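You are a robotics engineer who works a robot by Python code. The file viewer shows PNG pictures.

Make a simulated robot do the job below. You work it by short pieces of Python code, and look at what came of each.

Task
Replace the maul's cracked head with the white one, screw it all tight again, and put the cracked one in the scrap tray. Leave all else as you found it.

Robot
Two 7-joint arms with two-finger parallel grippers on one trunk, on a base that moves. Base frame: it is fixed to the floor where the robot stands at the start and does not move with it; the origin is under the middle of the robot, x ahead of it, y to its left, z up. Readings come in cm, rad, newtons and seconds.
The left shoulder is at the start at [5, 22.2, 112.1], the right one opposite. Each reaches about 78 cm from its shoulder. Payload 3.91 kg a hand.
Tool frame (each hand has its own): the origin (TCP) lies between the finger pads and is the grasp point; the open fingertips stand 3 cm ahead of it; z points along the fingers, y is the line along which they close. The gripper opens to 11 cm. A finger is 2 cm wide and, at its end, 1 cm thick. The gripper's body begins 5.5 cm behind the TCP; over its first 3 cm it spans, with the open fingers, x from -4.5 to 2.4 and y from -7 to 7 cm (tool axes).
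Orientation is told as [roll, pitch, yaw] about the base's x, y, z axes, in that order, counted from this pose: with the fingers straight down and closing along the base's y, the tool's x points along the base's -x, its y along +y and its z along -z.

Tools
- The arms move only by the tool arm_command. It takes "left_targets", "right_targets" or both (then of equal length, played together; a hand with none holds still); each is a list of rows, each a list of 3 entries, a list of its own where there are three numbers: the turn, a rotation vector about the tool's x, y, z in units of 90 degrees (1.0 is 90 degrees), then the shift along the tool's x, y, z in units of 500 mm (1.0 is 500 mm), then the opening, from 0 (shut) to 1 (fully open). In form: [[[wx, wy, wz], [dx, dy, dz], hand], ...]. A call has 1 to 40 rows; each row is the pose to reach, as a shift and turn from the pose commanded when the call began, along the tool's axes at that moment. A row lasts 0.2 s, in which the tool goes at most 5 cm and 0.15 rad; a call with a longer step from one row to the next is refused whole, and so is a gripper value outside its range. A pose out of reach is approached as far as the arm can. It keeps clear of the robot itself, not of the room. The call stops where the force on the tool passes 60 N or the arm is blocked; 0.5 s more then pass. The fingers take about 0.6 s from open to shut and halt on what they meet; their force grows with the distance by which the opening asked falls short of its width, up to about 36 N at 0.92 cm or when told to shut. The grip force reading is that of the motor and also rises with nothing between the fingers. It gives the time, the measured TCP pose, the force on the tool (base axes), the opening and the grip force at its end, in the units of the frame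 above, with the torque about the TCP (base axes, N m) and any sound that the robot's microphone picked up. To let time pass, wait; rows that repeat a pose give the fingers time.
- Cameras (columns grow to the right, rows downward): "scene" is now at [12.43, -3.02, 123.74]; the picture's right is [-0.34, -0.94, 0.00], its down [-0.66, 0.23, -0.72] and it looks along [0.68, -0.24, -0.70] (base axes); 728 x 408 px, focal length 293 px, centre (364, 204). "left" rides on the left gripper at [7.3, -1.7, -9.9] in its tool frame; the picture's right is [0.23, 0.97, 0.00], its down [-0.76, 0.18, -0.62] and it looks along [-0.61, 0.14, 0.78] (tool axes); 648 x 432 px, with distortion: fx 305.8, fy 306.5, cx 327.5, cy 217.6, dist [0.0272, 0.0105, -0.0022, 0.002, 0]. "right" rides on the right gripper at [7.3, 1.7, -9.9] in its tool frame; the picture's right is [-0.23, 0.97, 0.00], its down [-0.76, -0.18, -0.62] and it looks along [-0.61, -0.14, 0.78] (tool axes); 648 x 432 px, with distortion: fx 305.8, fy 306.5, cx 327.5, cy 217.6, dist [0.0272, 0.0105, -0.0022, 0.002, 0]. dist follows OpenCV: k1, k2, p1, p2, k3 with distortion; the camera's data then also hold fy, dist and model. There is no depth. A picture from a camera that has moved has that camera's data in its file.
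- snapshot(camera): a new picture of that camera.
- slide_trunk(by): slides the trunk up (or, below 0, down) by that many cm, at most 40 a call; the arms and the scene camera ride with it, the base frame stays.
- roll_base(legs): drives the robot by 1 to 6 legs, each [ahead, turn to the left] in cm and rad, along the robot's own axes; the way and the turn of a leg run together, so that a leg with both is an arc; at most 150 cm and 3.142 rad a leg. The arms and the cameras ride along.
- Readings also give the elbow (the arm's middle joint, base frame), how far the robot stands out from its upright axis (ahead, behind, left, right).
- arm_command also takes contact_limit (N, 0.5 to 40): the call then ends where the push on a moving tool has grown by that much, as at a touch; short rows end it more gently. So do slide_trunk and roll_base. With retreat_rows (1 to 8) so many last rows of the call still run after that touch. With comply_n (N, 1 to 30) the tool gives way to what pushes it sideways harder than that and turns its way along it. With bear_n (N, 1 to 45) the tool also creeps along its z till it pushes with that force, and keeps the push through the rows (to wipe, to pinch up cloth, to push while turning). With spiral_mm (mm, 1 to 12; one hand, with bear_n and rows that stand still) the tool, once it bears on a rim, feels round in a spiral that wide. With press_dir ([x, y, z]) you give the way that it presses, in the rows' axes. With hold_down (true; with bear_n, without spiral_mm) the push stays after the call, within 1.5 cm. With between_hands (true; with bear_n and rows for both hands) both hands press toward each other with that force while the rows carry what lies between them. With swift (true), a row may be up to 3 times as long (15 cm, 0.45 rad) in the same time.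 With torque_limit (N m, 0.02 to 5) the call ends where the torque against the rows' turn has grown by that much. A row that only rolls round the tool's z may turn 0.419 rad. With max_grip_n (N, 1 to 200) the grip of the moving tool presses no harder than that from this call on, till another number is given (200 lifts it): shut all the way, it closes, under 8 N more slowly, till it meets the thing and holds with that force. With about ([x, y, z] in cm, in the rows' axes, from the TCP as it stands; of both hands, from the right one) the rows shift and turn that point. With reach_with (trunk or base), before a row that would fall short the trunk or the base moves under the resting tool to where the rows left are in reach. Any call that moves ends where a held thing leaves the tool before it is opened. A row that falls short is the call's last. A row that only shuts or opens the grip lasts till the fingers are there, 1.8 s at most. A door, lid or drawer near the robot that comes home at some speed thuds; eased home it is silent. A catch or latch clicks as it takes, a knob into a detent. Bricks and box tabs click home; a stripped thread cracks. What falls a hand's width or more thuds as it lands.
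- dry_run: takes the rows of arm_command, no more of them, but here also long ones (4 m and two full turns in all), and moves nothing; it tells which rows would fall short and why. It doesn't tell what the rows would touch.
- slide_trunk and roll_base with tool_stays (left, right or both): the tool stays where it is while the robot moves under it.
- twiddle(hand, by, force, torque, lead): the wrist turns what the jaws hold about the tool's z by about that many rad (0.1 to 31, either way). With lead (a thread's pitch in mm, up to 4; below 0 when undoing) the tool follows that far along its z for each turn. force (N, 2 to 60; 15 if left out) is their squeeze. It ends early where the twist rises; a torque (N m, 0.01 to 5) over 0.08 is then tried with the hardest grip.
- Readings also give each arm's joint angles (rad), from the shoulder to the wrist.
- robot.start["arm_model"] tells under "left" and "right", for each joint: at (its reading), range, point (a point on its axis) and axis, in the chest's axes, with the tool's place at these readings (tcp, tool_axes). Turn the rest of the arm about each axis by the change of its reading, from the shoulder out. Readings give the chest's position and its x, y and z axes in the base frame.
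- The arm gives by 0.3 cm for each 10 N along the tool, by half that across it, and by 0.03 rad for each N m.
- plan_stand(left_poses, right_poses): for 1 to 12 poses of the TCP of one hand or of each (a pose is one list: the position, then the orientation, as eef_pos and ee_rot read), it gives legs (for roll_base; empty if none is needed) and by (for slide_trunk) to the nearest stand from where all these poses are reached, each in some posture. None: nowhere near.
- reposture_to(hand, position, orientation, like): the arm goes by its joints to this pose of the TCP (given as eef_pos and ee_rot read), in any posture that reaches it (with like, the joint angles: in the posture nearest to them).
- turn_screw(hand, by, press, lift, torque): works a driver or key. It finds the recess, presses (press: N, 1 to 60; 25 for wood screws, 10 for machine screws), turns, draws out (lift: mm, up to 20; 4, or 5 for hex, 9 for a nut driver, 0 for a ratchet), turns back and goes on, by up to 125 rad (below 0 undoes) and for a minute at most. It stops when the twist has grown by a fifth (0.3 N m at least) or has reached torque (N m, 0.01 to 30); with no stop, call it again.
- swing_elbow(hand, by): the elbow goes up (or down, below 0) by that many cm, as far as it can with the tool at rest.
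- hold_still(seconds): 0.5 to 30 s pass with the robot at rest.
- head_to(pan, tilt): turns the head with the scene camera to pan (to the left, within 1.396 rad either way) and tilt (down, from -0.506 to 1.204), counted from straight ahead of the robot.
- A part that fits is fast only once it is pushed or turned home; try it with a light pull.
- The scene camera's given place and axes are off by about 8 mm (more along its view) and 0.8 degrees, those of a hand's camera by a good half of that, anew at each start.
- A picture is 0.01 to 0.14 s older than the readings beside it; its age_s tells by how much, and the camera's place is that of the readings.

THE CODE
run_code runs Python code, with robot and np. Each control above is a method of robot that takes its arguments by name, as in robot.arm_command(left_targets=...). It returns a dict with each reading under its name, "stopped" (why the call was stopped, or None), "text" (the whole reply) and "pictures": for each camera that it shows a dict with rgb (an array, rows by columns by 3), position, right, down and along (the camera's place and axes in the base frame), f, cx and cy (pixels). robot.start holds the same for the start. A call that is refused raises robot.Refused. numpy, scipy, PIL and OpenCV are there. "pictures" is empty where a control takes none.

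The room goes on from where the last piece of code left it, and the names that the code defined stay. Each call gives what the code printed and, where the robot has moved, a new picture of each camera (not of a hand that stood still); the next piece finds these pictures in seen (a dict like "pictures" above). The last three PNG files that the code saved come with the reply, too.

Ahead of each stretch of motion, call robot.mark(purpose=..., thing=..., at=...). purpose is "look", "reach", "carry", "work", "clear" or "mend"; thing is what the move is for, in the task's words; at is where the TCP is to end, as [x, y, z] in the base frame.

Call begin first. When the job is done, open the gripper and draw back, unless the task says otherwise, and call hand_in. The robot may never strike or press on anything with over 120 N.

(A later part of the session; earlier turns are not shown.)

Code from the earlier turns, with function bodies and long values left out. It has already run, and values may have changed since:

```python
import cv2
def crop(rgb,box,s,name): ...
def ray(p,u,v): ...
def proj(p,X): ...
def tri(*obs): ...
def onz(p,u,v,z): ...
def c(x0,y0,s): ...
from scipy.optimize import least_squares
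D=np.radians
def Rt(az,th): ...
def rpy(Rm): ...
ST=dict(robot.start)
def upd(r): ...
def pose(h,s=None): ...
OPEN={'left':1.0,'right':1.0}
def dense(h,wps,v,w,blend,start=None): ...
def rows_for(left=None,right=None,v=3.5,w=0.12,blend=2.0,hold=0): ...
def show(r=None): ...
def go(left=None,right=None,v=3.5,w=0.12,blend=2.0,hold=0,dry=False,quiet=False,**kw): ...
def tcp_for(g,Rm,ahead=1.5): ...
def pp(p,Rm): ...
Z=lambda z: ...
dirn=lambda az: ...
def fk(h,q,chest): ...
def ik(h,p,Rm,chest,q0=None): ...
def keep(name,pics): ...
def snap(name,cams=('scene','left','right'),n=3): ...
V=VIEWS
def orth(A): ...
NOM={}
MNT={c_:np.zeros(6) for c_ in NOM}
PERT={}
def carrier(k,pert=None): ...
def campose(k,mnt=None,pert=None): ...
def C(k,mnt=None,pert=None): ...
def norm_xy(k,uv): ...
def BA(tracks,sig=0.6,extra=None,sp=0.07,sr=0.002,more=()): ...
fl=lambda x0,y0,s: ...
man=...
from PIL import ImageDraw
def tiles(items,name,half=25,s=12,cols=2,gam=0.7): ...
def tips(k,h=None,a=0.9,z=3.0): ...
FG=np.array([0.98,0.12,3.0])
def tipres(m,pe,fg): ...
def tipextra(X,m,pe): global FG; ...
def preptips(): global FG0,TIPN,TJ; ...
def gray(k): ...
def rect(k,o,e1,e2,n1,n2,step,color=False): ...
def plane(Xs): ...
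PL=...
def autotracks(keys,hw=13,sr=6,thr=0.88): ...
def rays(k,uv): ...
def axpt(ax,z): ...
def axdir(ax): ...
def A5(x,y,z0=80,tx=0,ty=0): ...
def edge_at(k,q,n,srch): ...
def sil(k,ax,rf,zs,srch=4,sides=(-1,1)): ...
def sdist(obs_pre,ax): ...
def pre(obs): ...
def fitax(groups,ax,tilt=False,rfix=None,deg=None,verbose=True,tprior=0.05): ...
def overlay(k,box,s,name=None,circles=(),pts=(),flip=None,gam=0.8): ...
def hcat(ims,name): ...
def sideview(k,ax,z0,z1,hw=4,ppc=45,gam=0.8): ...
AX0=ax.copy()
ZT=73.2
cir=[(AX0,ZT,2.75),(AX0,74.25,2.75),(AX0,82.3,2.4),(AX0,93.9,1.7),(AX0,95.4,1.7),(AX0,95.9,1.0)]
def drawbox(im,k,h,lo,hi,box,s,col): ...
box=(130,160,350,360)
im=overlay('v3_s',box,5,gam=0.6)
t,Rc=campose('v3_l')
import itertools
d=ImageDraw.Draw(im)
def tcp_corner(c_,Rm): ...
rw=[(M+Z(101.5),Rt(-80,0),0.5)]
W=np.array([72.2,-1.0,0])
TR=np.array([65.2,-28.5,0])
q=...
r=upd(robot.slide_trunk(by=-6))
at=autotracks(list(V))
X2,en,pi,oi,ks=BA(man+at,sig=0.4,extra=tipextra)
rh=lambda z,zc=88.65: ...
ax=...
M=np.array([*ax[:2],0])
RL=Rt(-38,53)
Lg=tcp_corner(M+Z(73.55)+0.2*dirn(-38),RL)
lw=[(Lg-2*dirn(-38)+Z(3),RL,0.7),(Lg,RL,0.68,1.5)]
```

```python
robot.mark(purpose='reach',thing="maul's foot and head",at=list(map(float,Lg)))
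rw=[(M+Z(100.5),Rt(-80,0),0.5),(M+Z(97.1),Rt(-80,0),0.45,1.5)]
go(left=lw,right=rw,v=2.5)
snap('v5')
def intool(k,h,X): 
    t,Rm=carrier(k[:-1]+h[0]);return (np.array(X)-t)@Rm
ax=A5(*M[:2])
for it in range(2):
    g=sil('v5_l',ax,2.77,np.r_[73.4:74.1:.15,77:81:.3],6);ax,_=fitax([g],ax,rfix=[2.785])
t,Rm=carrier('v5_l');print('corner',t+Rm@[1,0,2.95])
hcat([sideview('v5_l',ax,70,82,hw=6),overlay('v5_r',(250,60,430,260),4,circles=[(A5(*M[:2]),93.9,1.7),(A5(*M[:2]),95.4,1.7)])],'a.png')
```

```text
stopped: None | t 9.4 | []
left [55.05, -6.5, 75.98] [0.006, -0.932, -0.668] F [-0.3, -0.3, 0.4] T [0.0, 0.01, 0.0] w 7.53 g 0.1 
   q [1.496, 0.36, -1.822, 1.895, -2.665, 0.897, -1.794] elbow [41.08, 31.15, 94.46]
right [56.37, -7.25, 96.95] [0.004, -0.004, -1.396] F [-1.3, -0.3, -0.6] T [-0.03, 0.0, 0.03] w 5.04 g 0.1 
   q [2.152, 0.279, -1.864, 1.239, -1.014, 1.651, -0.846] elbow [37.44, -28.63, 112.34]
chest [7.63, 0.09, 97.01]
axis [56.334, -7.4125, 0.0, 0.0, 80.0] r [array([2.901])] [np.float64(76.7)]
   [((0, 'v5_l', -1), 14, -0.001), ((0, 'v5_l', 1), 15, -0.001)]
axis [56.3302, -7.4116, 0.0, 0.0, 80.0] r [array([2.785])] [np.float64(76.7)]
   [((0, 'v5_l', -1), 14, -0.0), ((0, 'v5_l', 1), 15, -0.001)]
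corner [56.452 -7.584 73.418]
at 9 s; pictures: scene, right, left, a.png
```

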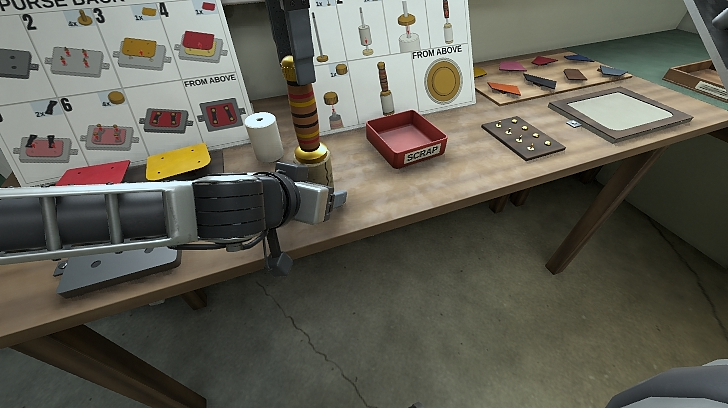

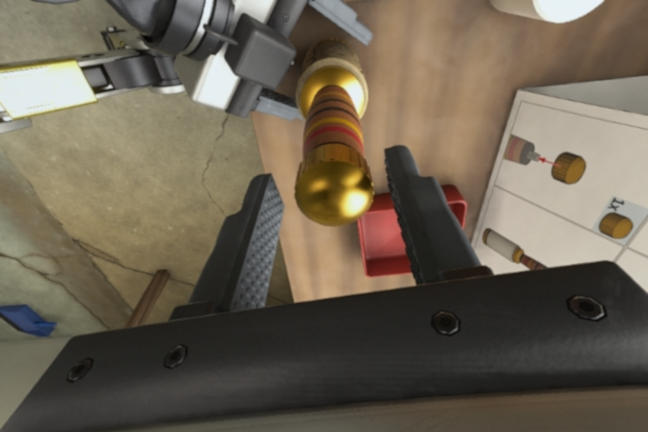

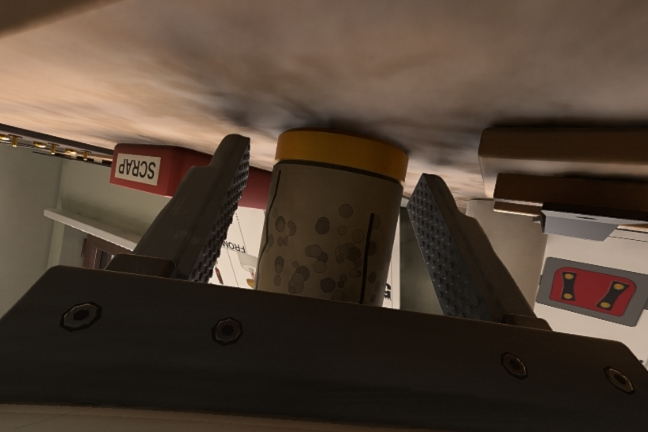

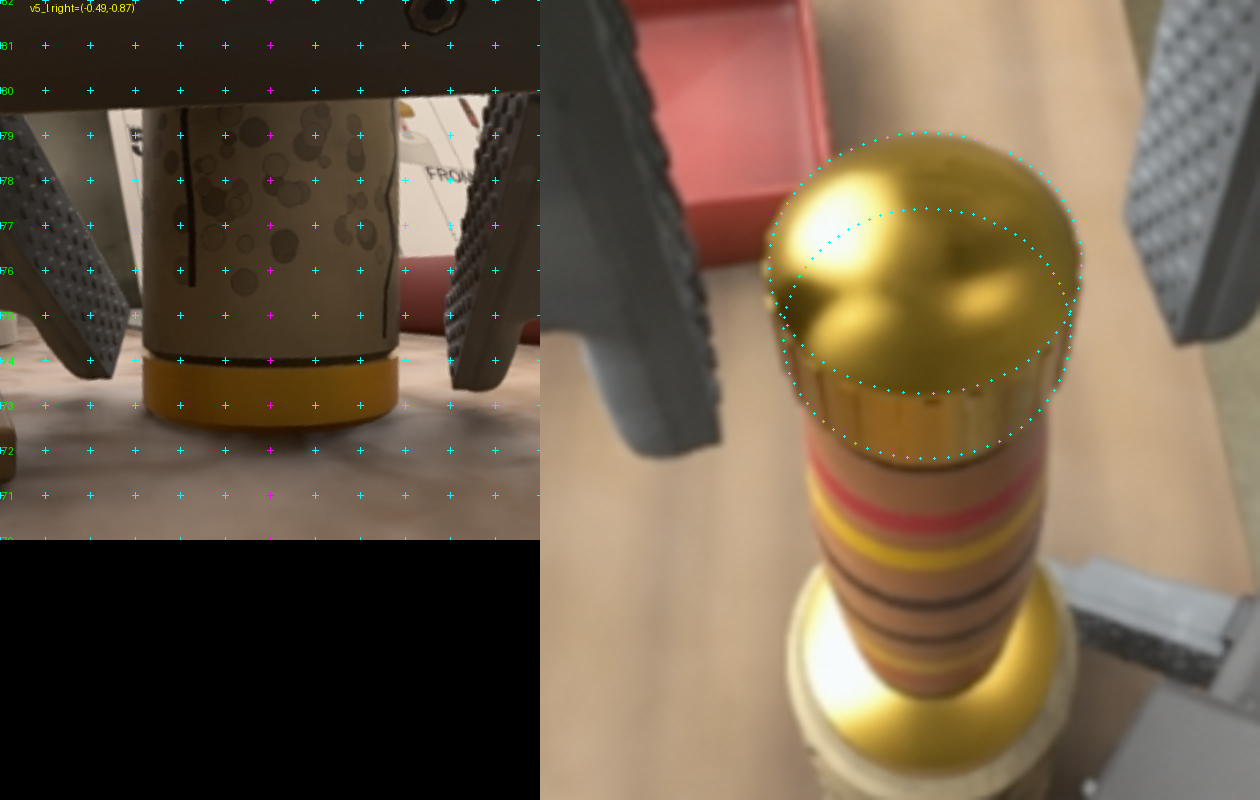

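```python
def rel(h,d=(0,0,0),rv=(0,0,0),o=None,n=1,hold=0,quiet=False,**kw):
    """shift d and turn rv given in base axes, from the commanded pose"""
    Rm=pose(h)[1];d=np.array(d,float)@Rm;rv=np.array(rv,float)@Rm;o=OPEN[h] if o is None else o
    rows=[[list(map(float,rv*(i+1)/n/(np.pi/2))),list(map(float,d*(i+1)/n/50)),float(o)] for i in range(n)]
    r=upd(robot.arm_command(**{h+'_targets':rows+[rows[-1]]*hold},**kw));OPEN[h]=o
    if not quiet: show(r)
    return r
robot.mark(purpose='reach',thing="maul's foot and head",at=list(map(float,Lg)))
rel('left',o=0.0)
snap('v6')
def circ_edges(k,ax,z,r,angs,srch=4):
    p=C(k);out=[];aa=axdir(ax);c0=axpt(ax,z);v=p['position']-c0;v-=aa*(v@aa);v/=np.linalg.norm(v);u=np.cross(aa,v)
    for a in D(np.array(angs,float)):
        q=proj(p,[c0+r*(np.cos(b)*v+np.sin(b)*u) for b in(a,a+.02)]);t=q[1]-q[0];t/=np.linalg.norm(t)
        e=edge_at(k,q[0],np.array([-t[1],t[0]]),srch)
        if e is not None: out.append((k,0,z,*e))
    return out
def fitcirc(obs,z,c0,r=None):
    pts=np.array([onz(C(o[0]),o[3],o[4],z)[:2] for o in obs])
    s=least_squares(lambda x:np.linalg.norm(pts-x[:2],axis=1)-(r or x[2]),[*c0[:2],1.5],loss='soft_l1',f_scale=.03);return s.x,np.std(s.fun)
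ax=A5(*M[:2])
for k in('v5_r','v6_r'):
    e=circ_edges(k,ax,95.4,1.72,np.arange(90,271,10),5);print(k,fitcirc(e,95.4,M))
t,Rm=carrier('v6_r');print('grip point',t+2.2*Rm[:,2])
for k in('v4_s','v6_s'):
    g=sil(k,ax,rh,np.arange(84.5,92,.3),3);fitax([g],ax,deg=[2],tilt=True)
overlay('v6_r',(250,60,430,260),5,'a.png',pts=e)
```

```text
stopped: None | t 10.3 | []
left [55.08, -6.5, 76.0] [0.005, -0.921, -0.667] F [-0.6, 2.5, -0.1] T [-0.03, -0.03, 0.01] w 5.52 g 36.1 
   q [1.503, 0.356, -1.824, 1.892, -2.649, 0.899, -1.798] elbow [41.04, 30.87, 94.76]
right [56.38, -7.23, 96.96] [0.004, -0.004, -1.396] F [-0.1, -0.4, -0.5] T [0.0, -0.01, -0.03] w 5.04 g 0.1 
   q [2.152, 0.279, -1.864, 1.239, -1.014, 1.651, -0.846] elbow [37.44, -28.63, 112.34]
chest [7.64, 0.11, 97.01]
v5_r (array([56.425, -7.322,  1.609]), np.float64(0.07398041029555455))
v6_r (array([56.467, -7.293,  1.704]), np.float64(0.084447064228013))
grip point [56.39  -7.237 94.76 ]
axis [19.6921, -3.4788, -0.0043, 0.0276, 80.0] r [array([-0.   ,  0.   ,  0.007])] [np.float64(88.1)]
   [((0, 'v4_s', -1), 25, 0.0), ((0, 'v4_s', 1), 25, 0.0)]
axis [19.8451, -3.3997, -0.0044, 0.0258, 80.0] r [array([-0.   ,  0.   ,  0.012])] [np.float64(88.1)]
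   [((0, 'v6_s', -1), 25, 0.0), ((0, 'v6_s', 1), 25, 0.0)]
at 10 s; pictures: scene, left, a.png
```

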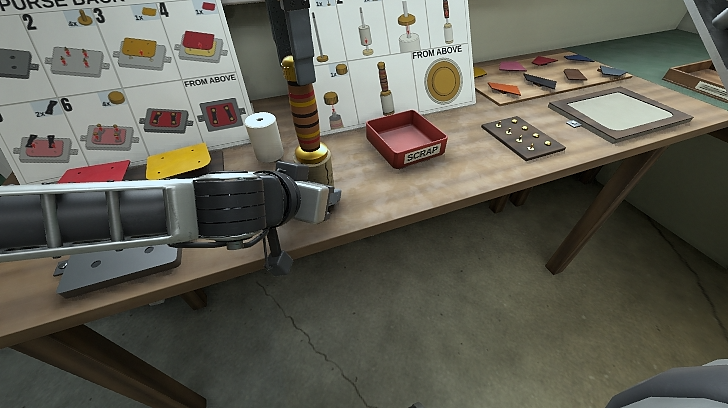

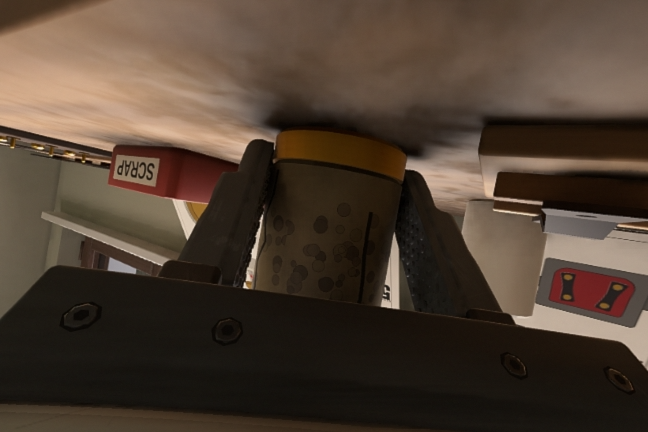

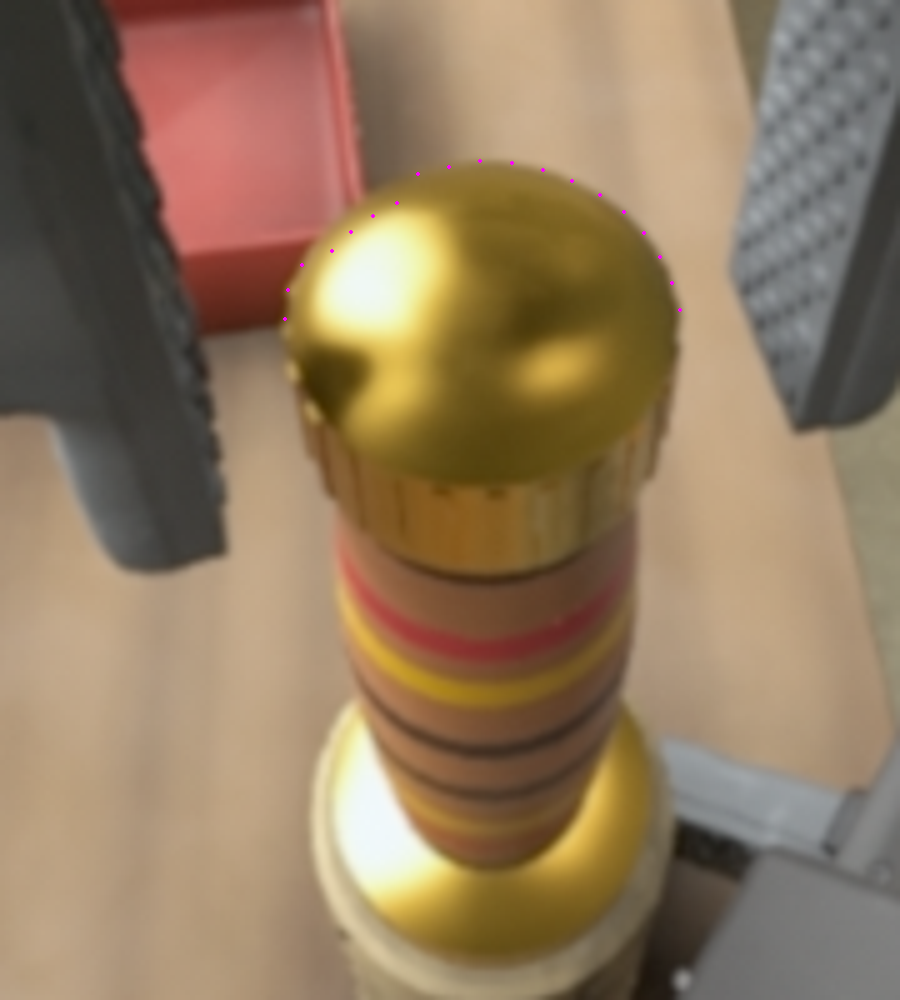

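```python
robot.mark(purpose='reach',thing="maul's pommel",at=[56.48,-7.29,97.0])
rel('right',d=(0.1,-0.05,0.05),o=0.0)
snap('v7',cams=('right','scene','left'))
robot.mark(purpose='work',thing="maul's pommel (unscrew)",at=[56.48,-7.29,97.2])
r=upd(robot.twiddle(hand='right',by=-6.3,force=25,torque=1.0,lead=-1.5));print(r['text'])
snap('v8')
hcat([sideview(k,A5(*M[:2]),88,100,ppc=60,hw=3) for k in('v6_s','v7_s','v8_s')],'a.png')
```

```text
stopped: None | t 11.0 | []
left [55.08, -6.5, 76.0] [0.003, -0.919, -0.663] F [0.8, 3.3, -0.1] T [0.0, 0.05, 0.08] w 5.52 g 36.0 
   q [1.503, 0.354, -1.822, 1.89, -2.646, 0.901, -1.799] elbow [41.17, 30.68, 94.46]
right [56.52, -7.22, 97.14] [0.004, -0.002, -1.396] F [-0.3, 0.1, 0.3] T [0.02, 0.06, 0.07] w 3.31 g 35.8 
   q [2.15, 0.278, -1.864, 1.23, -1.014, 1.655, -0.852] elbow [37.43, -28.62, 112.39]
chest [7.63, 0.1, 97.01]
clock: 27.5
left_eef_pos: [55.08, -6.5, 75.99]
left_ee_rot: [0.005, -0.929, -0.67]
left_ft_force: [-0.9, 1.1, 0.1]
left_mean force: [-0.39, 0.02, 0.12]
left_ft_torque: [0.07, 0.03, 0.0]
left_width: 5.52
left_finger_force: 36.4
left_joint angles: [1.497, 0.36, -1.824, 1.894, -2.66, 0.892, -1.798]
left_elbow: [40.94, 31.09, 94.65]
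right_eef_pos: [56.54, -7.37, 97.52]
right_ee_rot: [0.01, 0.0, -1.375]
right_ft_force: [-0.2, 0.6, 0.0]
right_mean force: [0.36, 0.04, -2.47]
right_ft_torque: [-0.03, 0.0, 0.03]
right_width: 5.13
right_finger_force: 0.1
right_joint angles: [1.984, 0.305, -1.569, 1.234, -1.243, 1.81, -0.798]
right_elbow: [39.04, -29.23, 108.83]
trunk travel left (down, up): [-21.3, 27.0]
robot x, y, heading: [7.43, -0.26, 0.004]
stands out: [54.9, 29.3, 36.8, 35.5]
chest position: [7.63, 0.09, 97.02]
chest axes: [[1.0, 0.0, 0.0], [0.0, 1.0, 0.0], [0.0, 0.0, 1.0]]
head pan, tilt: [-0.344, 0.77]
fingers rolled: -6.301
strokes: 4
at 28 s; pictures: scene, right, a.png
```

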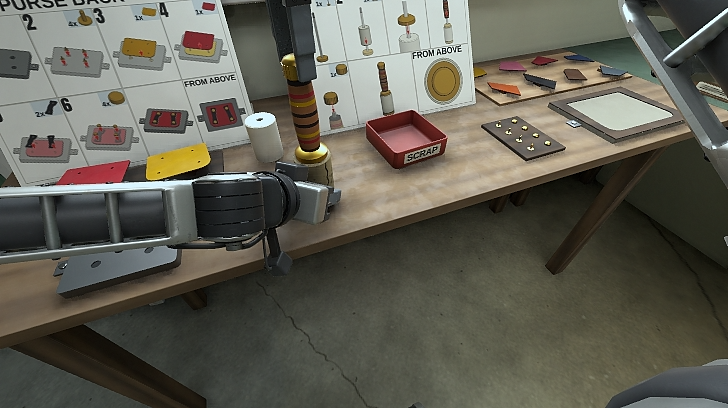

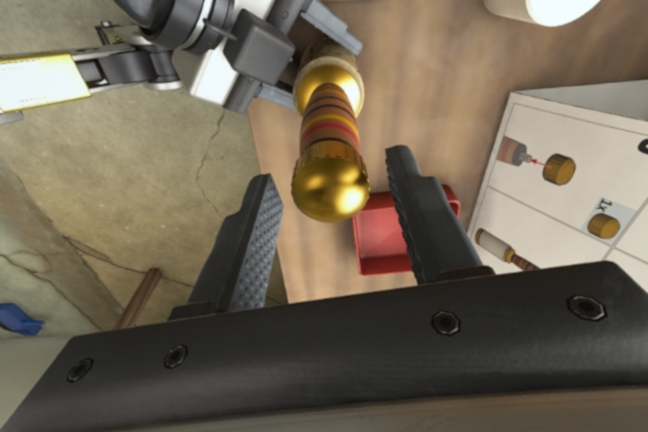

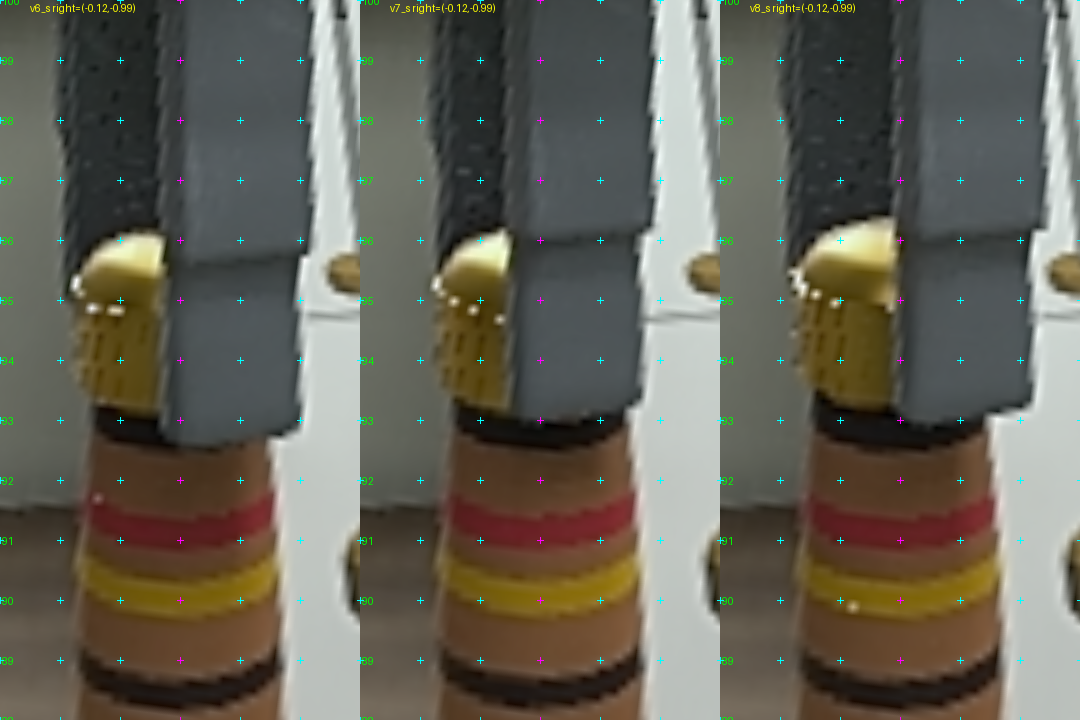

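```python
robot.mark(purpose='work',thing="maul's pommel (unscrew)",at=[56.48,-7.29,97.7])
rel('right',d=(-0.05,0.07,-0.35),o=0.0,quiet=True);print(ST['right_eef_pos'],ST['right_width'])
r=upd(robot.twiddle(hand='right',by=-15.7,force=25,torque=1.0,lead=-1.5));print(r['text'])
snap('v9')
hcat([sideview(k,A5(*M[:2]),88,100,ppc=60,hw=3) for k in('v6_s','v8_s','v9_s')],'a.png')
```

```text
[56.49, -7.34, 97.21] 3.3
clock: 64.6
left_eef_pos: [55.09, -6.5, 75.98]
left_ee_rot: [-0.002, -0.929, -0.664]
left_ft_force: [-0.4, 0.2, 0.6]
left_mean force: [0.17, -0.52, 0.36]
left_ft_torque: [-0.06, -0.05, -0.05]
left_width: 5.51
left_finger_force: 35.7
left_joint angles: [1.501, 0.361, -1.82, 1.895, -2.656, 0.89, -1.798]
left_elbow: [40.98, 30.81, 94.19]
right_eef_pos: [56.49, -7.53, 97.9]
right_ee_rot: [0.019, 0.003, -1.377]
right_ft_force: [0.7, 0.1, -0.5]
right_mean force: [0.02, 0.33, -4.28]
right_ft_torque: [0.0, 0.01, 0.0]
right_width: 5.12
right_finger_force: 0.0
right_joint angles: [1.901, 0.302, -1.407, 1.232, -1.36, 1.899, -0.773]
right_elbow: [39.63, -28.97, 106.39]
trunk travel left (down, up): [-21.2, 27.1]
robot x, y, heading: [7.42, -0.26, 0.004]
stands out: [54.8, 29.3, 36.9, 35.9]
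chest position: [7.53, -0.05, 96.86]
chest axes: [[1.0, 0.0, 0.0], [0.0, 1.0, 0.0], [0.0, 0.0, 1.0]]
head pan, tilt: [-0.344, 0.77]
fingers rolled: -15.708
strokes: 7
at 65 s; pictures: scene, right, a.png
```

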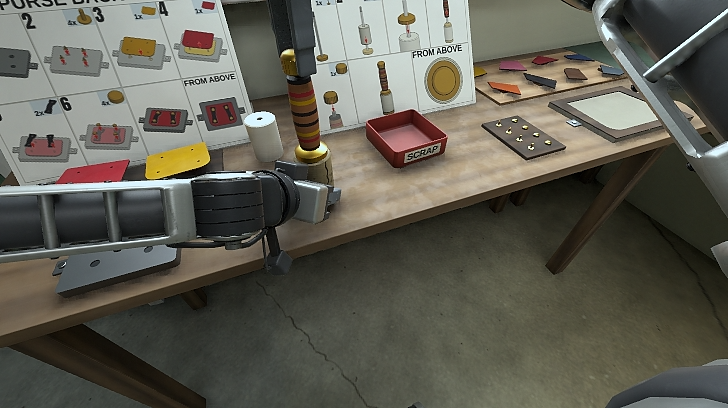

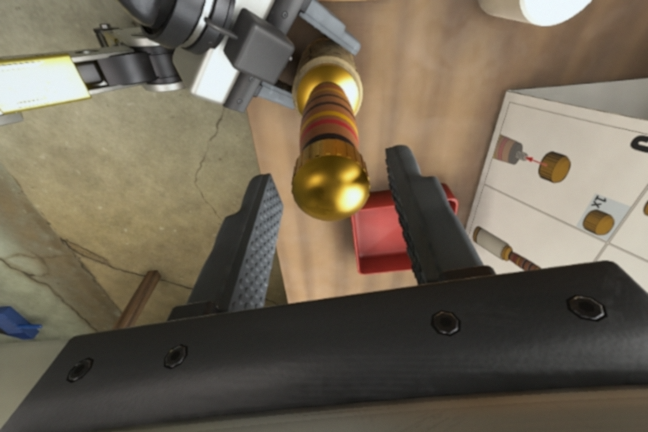

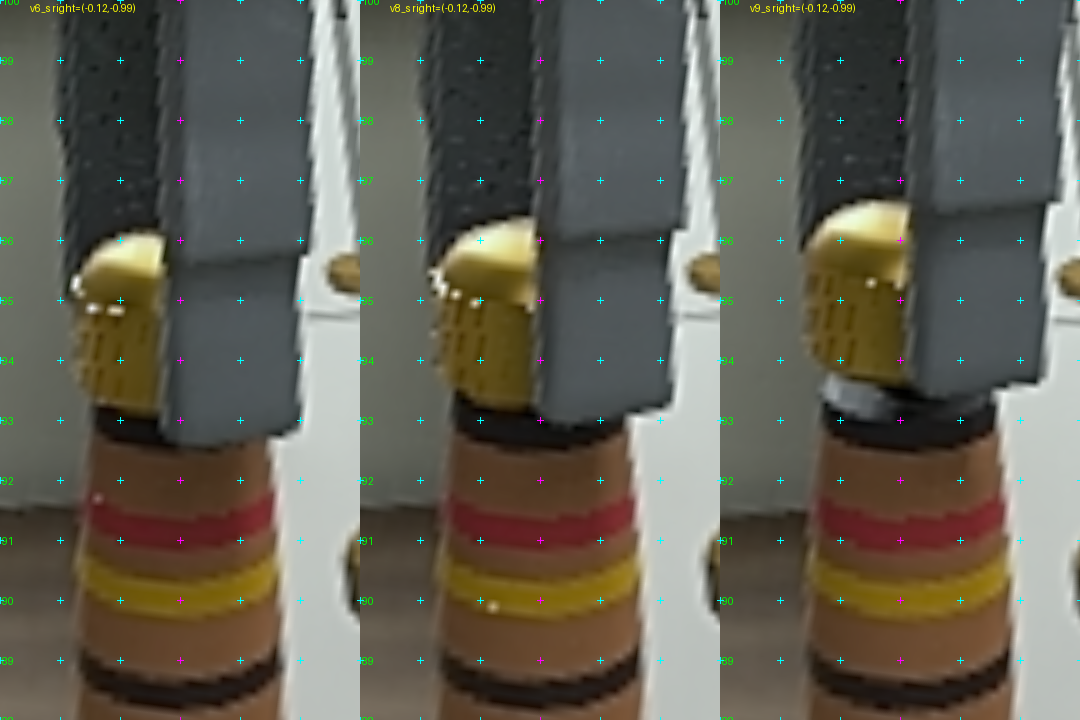

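```python
robot.mark(purpose='work',thing="maul's pommel (unscrew)",at=[56.48,-7.29,98.2])
rel('right',d=(0,0.2,-0.3),rv=(-0.018,-0.003,0),o=0.0,quiet=True);print(ST['right_eef_pos'],ST['right_width'],ST['right_ft_force'])
r=upd(robot.twiddle(hand='right',by=-22,force=25,torque=1.0,lead=-1.5));print(r['text'])
snap('v10')
hcat([sideview(k,A5(*M[:2]),88,100,ppc=60,hw=3) for k in('v6_s','v9_s','v10_s')],'a.png')
```

```text
[56.47, -7.28, 97.53] 3.31 [0.3, 0.3, 2.6]
clock: 119.8
left_eef_pos: [55.09, -6.49, 75.97]
left_ee_rot: [-0.001, -0.928, -0.665]
left_ft_force: [0.1, 1.4, -0.3]
left_ft_torque: [0.0, -0.01, 0.01]
left_width: 5.49
left_finger_force: 35.2
left_joint angles: [1.494, 0.36, -1.824, 1.892, -2.665, 0.89, -1.794]
left_elbow: [40.89, 30.79, 94.53]
right_eef_pos: [56.57, -7.37, 98.31]
right_ee_rot: [-0.017, -0.023, 0.362]
right_ft_force: [-0.2, 0.2, -1.5]
right_ft_torque: [0.0, 0.02, -0.02]
right_width: 3.35
right_finger_force: 35.6
right_joint angles: [1.965, 0.298, -1.501, 1.229, -1.297, 1.855, -2.525]
right_elbow: [39.09, -28.91, 108.6]
trunk travel left (down, up): [-21.3, 26.9]
robot x, y, heading: [7.43, -0.26, 0.004]
stands out: [53.6, 29.3, 36.8, 35.5]
chest position: [7.68, -0.01, 97.28]
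chest axes: [[1.0, 0.0, -0.0002], [0.0, 1.0, 0.0], [0.0002, 0.0, 1.0]]
head pan, tilt: [-0.344, 0.77]
fingers rolled: -17.453
strokes: 10
stopped: it has come off its thread and is still held
at 120 s; pictures: scene, right, a.png
```

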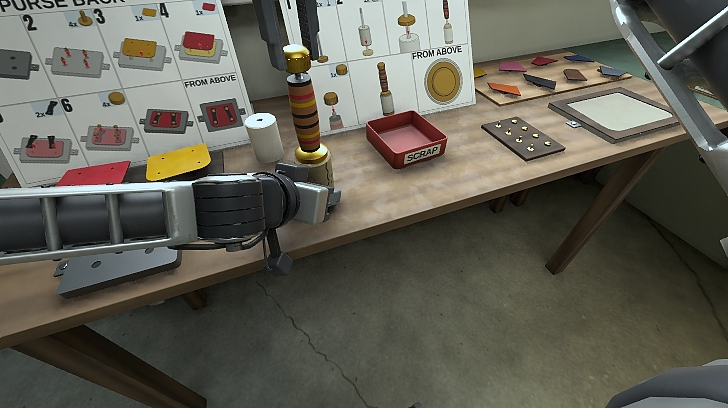

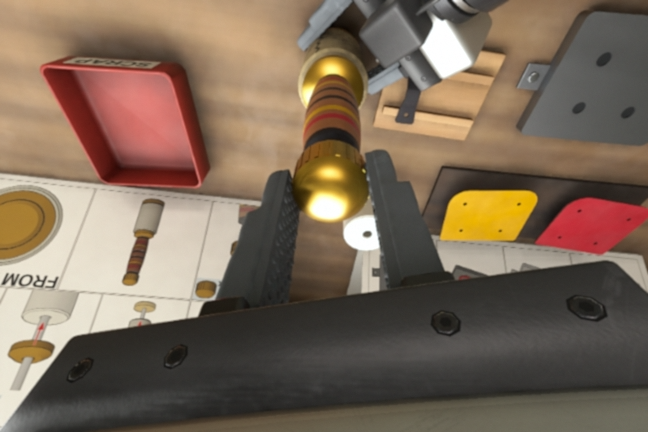

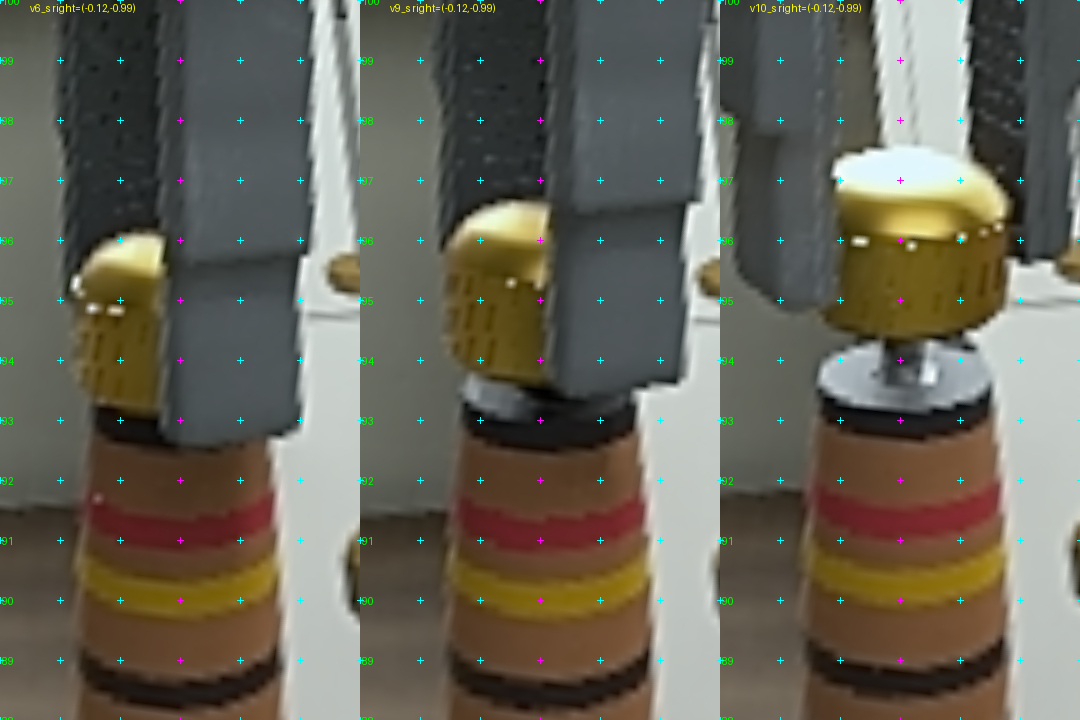

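```python
def fix_scene(k,ref='v4_s'):
    a=gray(ref)[20:200,0:230];b=gray(k)[20:200,0:230];a2=gray(ref)[10:120,330:560];b2=gray(k)[10:120,330:560]
    s=[cv2.phaseCorrelate(x.astype(np.float64),y.astype(np.float64))[0] for x,y in((a,b),(a2,b2))]
    if min(np.hypot(*x) for x in s)>0.15: print('scene shifted',k,np.round(s,2))
    V[k]['st']['chest position']=V[ref]['st']['chest position'];V[k]['st']['chest axes']=V[ref]['st']['chest axes'];PERT[k]=PERT[ref].copy()
for k in('v5_s','v6_s','v7_s','v8_s','v9_s','v10_s'): fix_scene(k)
_snap=snap
def snap(name,cams=('scene','left','right'),n=3):
    _snap(name,cams,n)
    if 'scene' in cams: fix_scene(name+'_s')
PO=np.array([54,-33,0.]);HA=np.array([54.5,-41,0.])
p,Rm=pose('right');Rd=Rt(0,0)
rw=[(p+Z(2.5),Rm,0,1.2),(p+Z(3.5)+[0,-4,0],Rt(15,0),0,2.5),([54.5,-28,95],Rd,0),(PO+Z(82),Rd,0),(PO+Z(77.3),Rd,0,2)]
r=go(right=rw,dry=True)
if 'every row' in r['text']:
    robot.mark(purpose='carry',thing="maul's pommel",at=list(PO+Z(76.5)))
    go(right=rw)
    rel('right',d=(0,0,-1.2),n=6,contact_limit=3)
    snap('v11')
```

```text
scene shifted v9_s [[-0.57 -0.84]
 [ 0.02 -0.59]]
scene shifted v10_s [[0.22 0.27]
 [0.05 0.31]]
18 rows every row is in reach
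stopped: None | t 123.7 | []
left [55.09, -6.48, 75.97] [-0.001, -0.929, -0.666] F [0.8, 1.5, 0.1] T [-0.03, -0.02, -0.05] w 5.49 g 35.6 
   q [1.496, 0.361, -1.824, 1.892, -2.663, 0.89, -1.796] elbow [40.89, 30.79, 94.53]
right [53.93, -33.04, 77.52] [0.002, 0.001, 0.005] F [-0.6, -1.0, -1.4] T [0.02, 0.0, -0.01] w 3.35 g 36.2 
   q [1.735, 1.049, -1.815, 1.641, -1.494, 1.463, -2.571] elbow [29.01, -46.82, 99.46]
chest [7.68, -0.01, 97.26]
stopped: stopped in row 5 (right hand): the force on the tool changed by as much as was asked; the commanded pose now lies on the row's line, as far along as the tool got | t 125.3 | []
left [55.09, -6.49, 75.97] [-0.001, -0.929, -0.665] F [-0.5, 0.3, -0.6] T [-0.02, 0.0, -0.03] w 5.49 g 35.1 
   q [1.496, 0.361, -1.824, 1.892, -2.663, 0.89, -1.796] elbow [40.89, 30.79, 94.53]
right [53.98, -33.12, 76.68] [0.002, 0.001, 0.005] F [0.5, 0.6, -1.7] T [0.02, -0.03, 0.0] w 3.35 g 35.9 
   q [1.717, 1.049, -1.817, 1.639, -1.503, 1.449, -2.571] elbow [28.94, -47.05, 98.94]
chest [7.68, -0.01, 97.26]
at 125 s; pictures: scene, right
```

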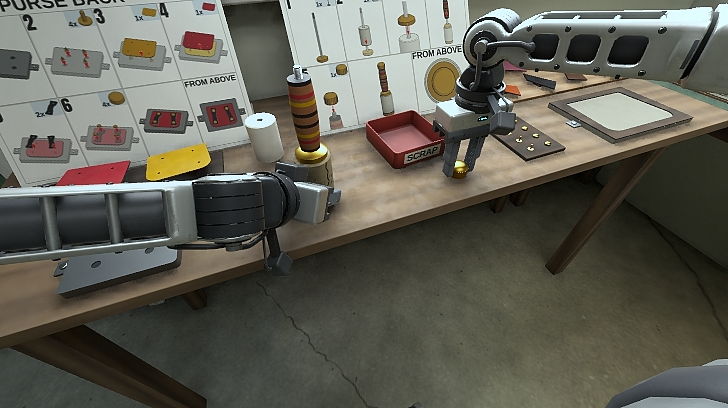

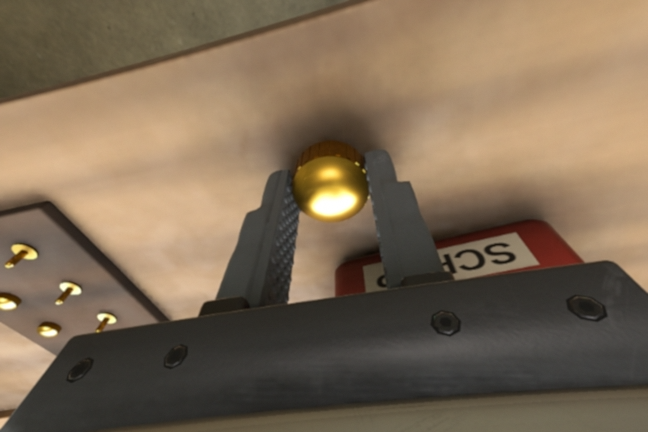

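```python
POMMEL_AT=pose('right')
V['v9_s']['st']['chest position']=[7.53,-0.05,96.86];V['v10_s']['st']['chest position']=[7.68,-0.01,97.28];V['v11_s']['st']['chest position']=[7.68,-0.01,97.26]
def buildmap():
    global MAP
    MAP=[]
    for t,Xp in zip(at,X2[len(man):]):
        best=min(PL,key=lambda pl:abs((Xp-pl[0])@np.cross(pl[1],pl[2]))+10*(not(-3<(Xp-pl[0])@pl[1]<pl[3]*.1+3 and -3<(Xp-pl[0])@pl[2]<pl[4]*.1+3)))
        errs=[np.linalg.norm(proj(C(k),Xp)[0]-t[k]) for k in t]
        if max(errs)>1.0 or len(t)<4: continue
        k=best[5] if best[5] in t else list(t)[0]
        o_,d_=ray(C(k),*t[k]);nn=np.cross(best[1],best[2]);Xk=o_+d_*((Xp-o_)@nn)/(d_@nn)
        T=cv2.GaussianBlur(rect(k,Xk-1.8*best[1]-1.8*best[2],best[1],best[2],37,37,.1),(0,0),1.6)[5:-5,5:-5]
        MAP.append((Xp,best[1],best[2],T))
buildmap();print(len(MAP))
def localise(k,verbose=True):
    PERT[k]=np.zeros(6);sr=7;Xs=[];uv=[]
    for Xp,a,b,T in MAP:
        dd=Xp-campose(k)[0]
        if abs(dd@np.cross(a,b))<0.35*np.linalg.norm(dd): continue
        Wd=rect(k,Xp-2.5*a-2.5*b,a,b,51,51,.1)
        if Wd.min()<3: continue
        Wd=cv2.GaussianBlur(Wd,(0,0),1.6)[5:-5,5:-5]
        cc=cv2.matchTemplate(Wd,T,cv2.TM_CCOEFF_NORMED);j,i=np.unravel_index(cc.argmax(),cc.shape)
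        if cc[j,i]<.88 or i in(0,2*sr) or j in(0,2*sr): continue
        dx=.5*(cc[j,i-1]-cc[j,i+1])/(cc[j,i-1]-2*cc[j,i]+cc[j,i+1]);dy=.5*(cc[j-1,i]-cc[j+1,i])/(cc[j-1,i]-2*cc[j,i]+cc[j+1,i])
        Xs.append(Xp);uv.append(proj(C(k),Xp+.1*(i-sr+dx)*a+.1*(j-sr+dy)*b)[0])
    if len(Xs)<4:
        if verbose: print(k,'few points',len(Xs))
        return
    Xs=np.array(Xs);uv=np.array(uv);sc=np.r_[[.08]*3,[.0005 if V[k]['cam']=='scene' else .002]*3]
    s=least_squares(lambda x:np.r_[(proj(C(k,pert={k:x*sc}),Xs)-uv).ravel()/.4,x],np.zeros(6),loss='soft_l1',f_scale=1.5);PERT[k]=s.x*sc
    if verbose: print(k,len(Xs),'pts',PERT[k][:3],PERT[k][3:]*1000,'res %.2f'%(np.median(abs(s.fun[:-6]))*.4))
for k in('v5_s','v6_s','v8_s','v9_s','v10_s','v11_s','v6_r','v9_r','v10_r'): localise(k)
def snap(name,cams=('scene','left','right'),n=3):
    _snap(name,cams,n)
    for c_ in cams: localise(name+'_'+c_[0])
p,Rm=pose('right')
robot.mark(purpose='clear',thing="maul's pommel",at=list(p+Z(5)))
rel('right',o=0.47,quiet=True)
robot.mark(purpose='reach',thing="maul's handle",at=list(M+Z(91.2)))
RH=Rt(0,0)
go(right=[(p+Z(6),Rm,0.5,2.5),([55,-27,96],RH,0.55),(M+[0,-7,101],RH,0.55),(M+Z(100),RH,0.55,2.5)])
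snap('v12')
ax=A5(*M[:2],z0=90)
for it in range(2):
    g=sil('v12_s',ax,rh,np.arange(84.5,93.2,.3),3)+sil('v12_r',ax,rh,np.arange(86,93,.3),4);ax,_=fitax([g],ax,rfix=[rh],tilt=True,tprior=0.01)
hcat([sideview('v12_s',ax,82,98,ppc=55,hw=3),overlay('v12_r',(280,20,390,200),5,pts=g,circles=[(ax,93.9,1.4),(ax,94.9,.45)])],'a.png')
```

```text
87
v5_s 54 pts [-0.031 -0.039  0.053] [ 0.043 -0.116 -0.083] res 0.06
v6_s 56 pts [-0.034 -0.034  0.057] [-0.014 -0.086  0.01 ] res 0.05
v8_s 54 pts [-0.033 -0.048  0.063] [ 0.14  -0.197 -0.121] res 0.06
v9_s 57 pts [0.054 0.066 0.048] [ 0.183 -0.194  0.107] res 0.04
v10_s 52 pts [-0.071  0.036 -0.093] [0.214 0.242 0.064] res 0.04
v11_s 50 pts [-0.067  0.034 -0.102] [0.276 0.253 0.036] res 0.04
v6_r 4 pts [ 0.036 -0.058 -0.024] [ 0.405 -0.789  1.596] res 0.12
v9_r few points 3
v10_r 22 pts [-0.037  0.054  0.05 ] [-0.535  1.298  0.745] res 0.16
stopped: None | t 129.5 | []
left [55.09, -6.49, 75.97] [-0.001, -0.929, -0.665] F [1.0, 0.4, -0.3] T [-0.02, 0.01, 0.07] w 5.54 g 35.5 
   q [1.496, 0.36, -1.822, 1.892, -2.662, 0.892, -1.796] elbow [40.89, 30.79, 94.53]
right [56.4, -7.2, 100.03] [-0.003, -0.004, 0.006] F [-1.3, 0.3, 0.1] T [-0.02, 0.02, 0.02] w 6.02 g 0.0 
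   q [2.086, 0.267, -1.662, 1.164, -1.134, 1.806, -2.222] elbow [37.89, -28.17, 111.2]
chest [7.62, -0.05, 97.16]
v12_s 56 pts [-0.02   0.067 -0.044] [0.25  0.077 0.185] res 0.05
v12_l few points 0
v12_r 24 pts [-0.016  0.164 -0.05 ] [-1.006  2.607 -0.482] res 0.17
axis [56.4485, -7.3593, -0.0082, 0.0005, 90.0] r [array([1.639])] [np.float64(89.12)]
   [((0, 'v12_r', -1), 24, 0.01), ((0, 'v12_r', 1), 24, -0.002), ((0, 'v12_s', -1), 30, -0.01), ((0, 'v12_s', 1), 30, 0.003)]
axis [56.436, -7.3576, -0.0142, 0.0012, 90.0] r [array([1.654])] [np.float64(89.12)]
   [((0, 'v12_r', -1), 24, 0.01), ((0, 'v12_r', 1), 24, -0.003), ((0, 'v12_s', -1), 30, -0.01), ((0, 'v12_s', 1), 30, 0.002)]
at 130 s; pictures: scene, right, a.png
```

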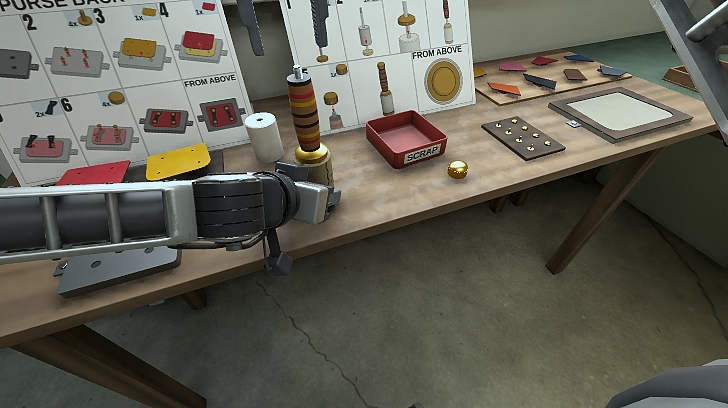

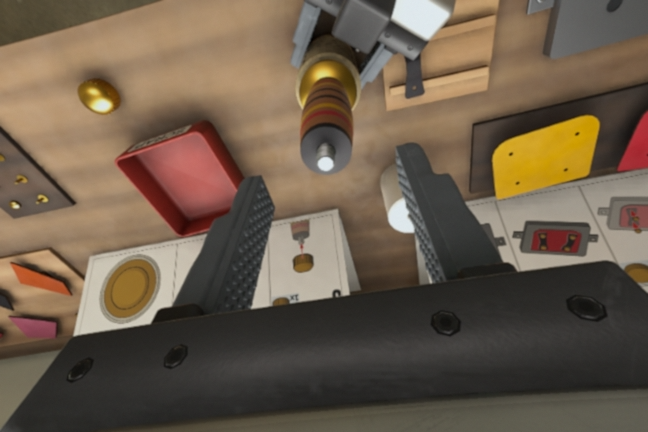

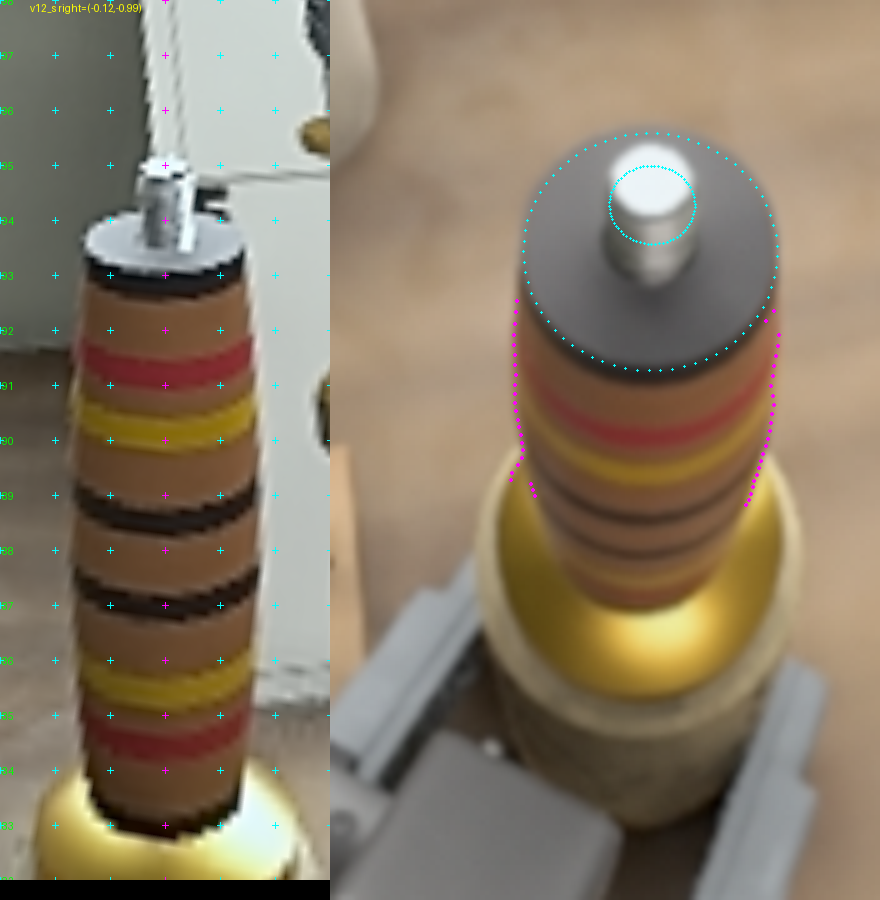

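```python
t,Rm=carrier('v12_r');print(t, tri((C('v12_r'),325.5,164),(C('v12_s'),297.6,67.5)),onz(C('v12_r'),325.5,164,95.1))
d=np.array([56.47,-7.35,91.2])-t;print(d)
p,_=pose('right')
go(right=[(p+d,RH,0.42)],v=2.2)
snap('v13',cams=('scene','right'))
t,Rm=carrier('v13_r');print('grip pt',t+2.5*Rm[:,2])
e=circ_edges('v13_r',A5(56.47,-7.35),93.85,1.43,np.arange(100,261,10),6);print(fitcirc(e,93.85,M))
overlay('v13_r',(250,100,430,300),5,'a.png',pts=e)
```

```text
[56.384 -7.036 99.98 ] (array([56.825, -7.477, 94.621]), [0.04, 0.04]) [56.576 -7.371 95.1  ]
[ 0.086 -0.314 -8.78 ]
stopped: None | t 131.2 | []
left [55.09, -6.49, 75.97] [-0.001, -0.929, -0.665] F [-0.3, 0.4, 0.7] T [0.01, -0.02, 0.05] w 5.54 g 35.4 
   q [1.494, 0.36, -1.824, 1.892, -2.663, 0.89, -1.794] elbow [40.89, 30.79, 94.53]
right [56.29, -7.51, 91.21] [-0.001, 0.005, 0.0] F [-0.2, 0.3, 0.6] T [-0.01, -0.01, -0.02] w 4.71 g 0.1 
   q [1.963, 0.346, -1.735, 1.356, -1.203, 1.628, -2.15] elbow [39.42, -30.59, 107.79]
chest [7.46, -0.05, 97.16]
v13_s 47 pts [0.121 0.066 0.028] [ 0.213 -0.114  0.126] res 0.05
v13_r 8 pts [ 0.049  0.032 -0.094] [ 4.173 -0.167 -2.697] res 0.25
grip pt [56.326 -7.47  88.616]
(array([56.392, -7.484,  1.423]), np.float64(0.1430187402858435))
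at 131 s; pictures: scene, right, a.png
```

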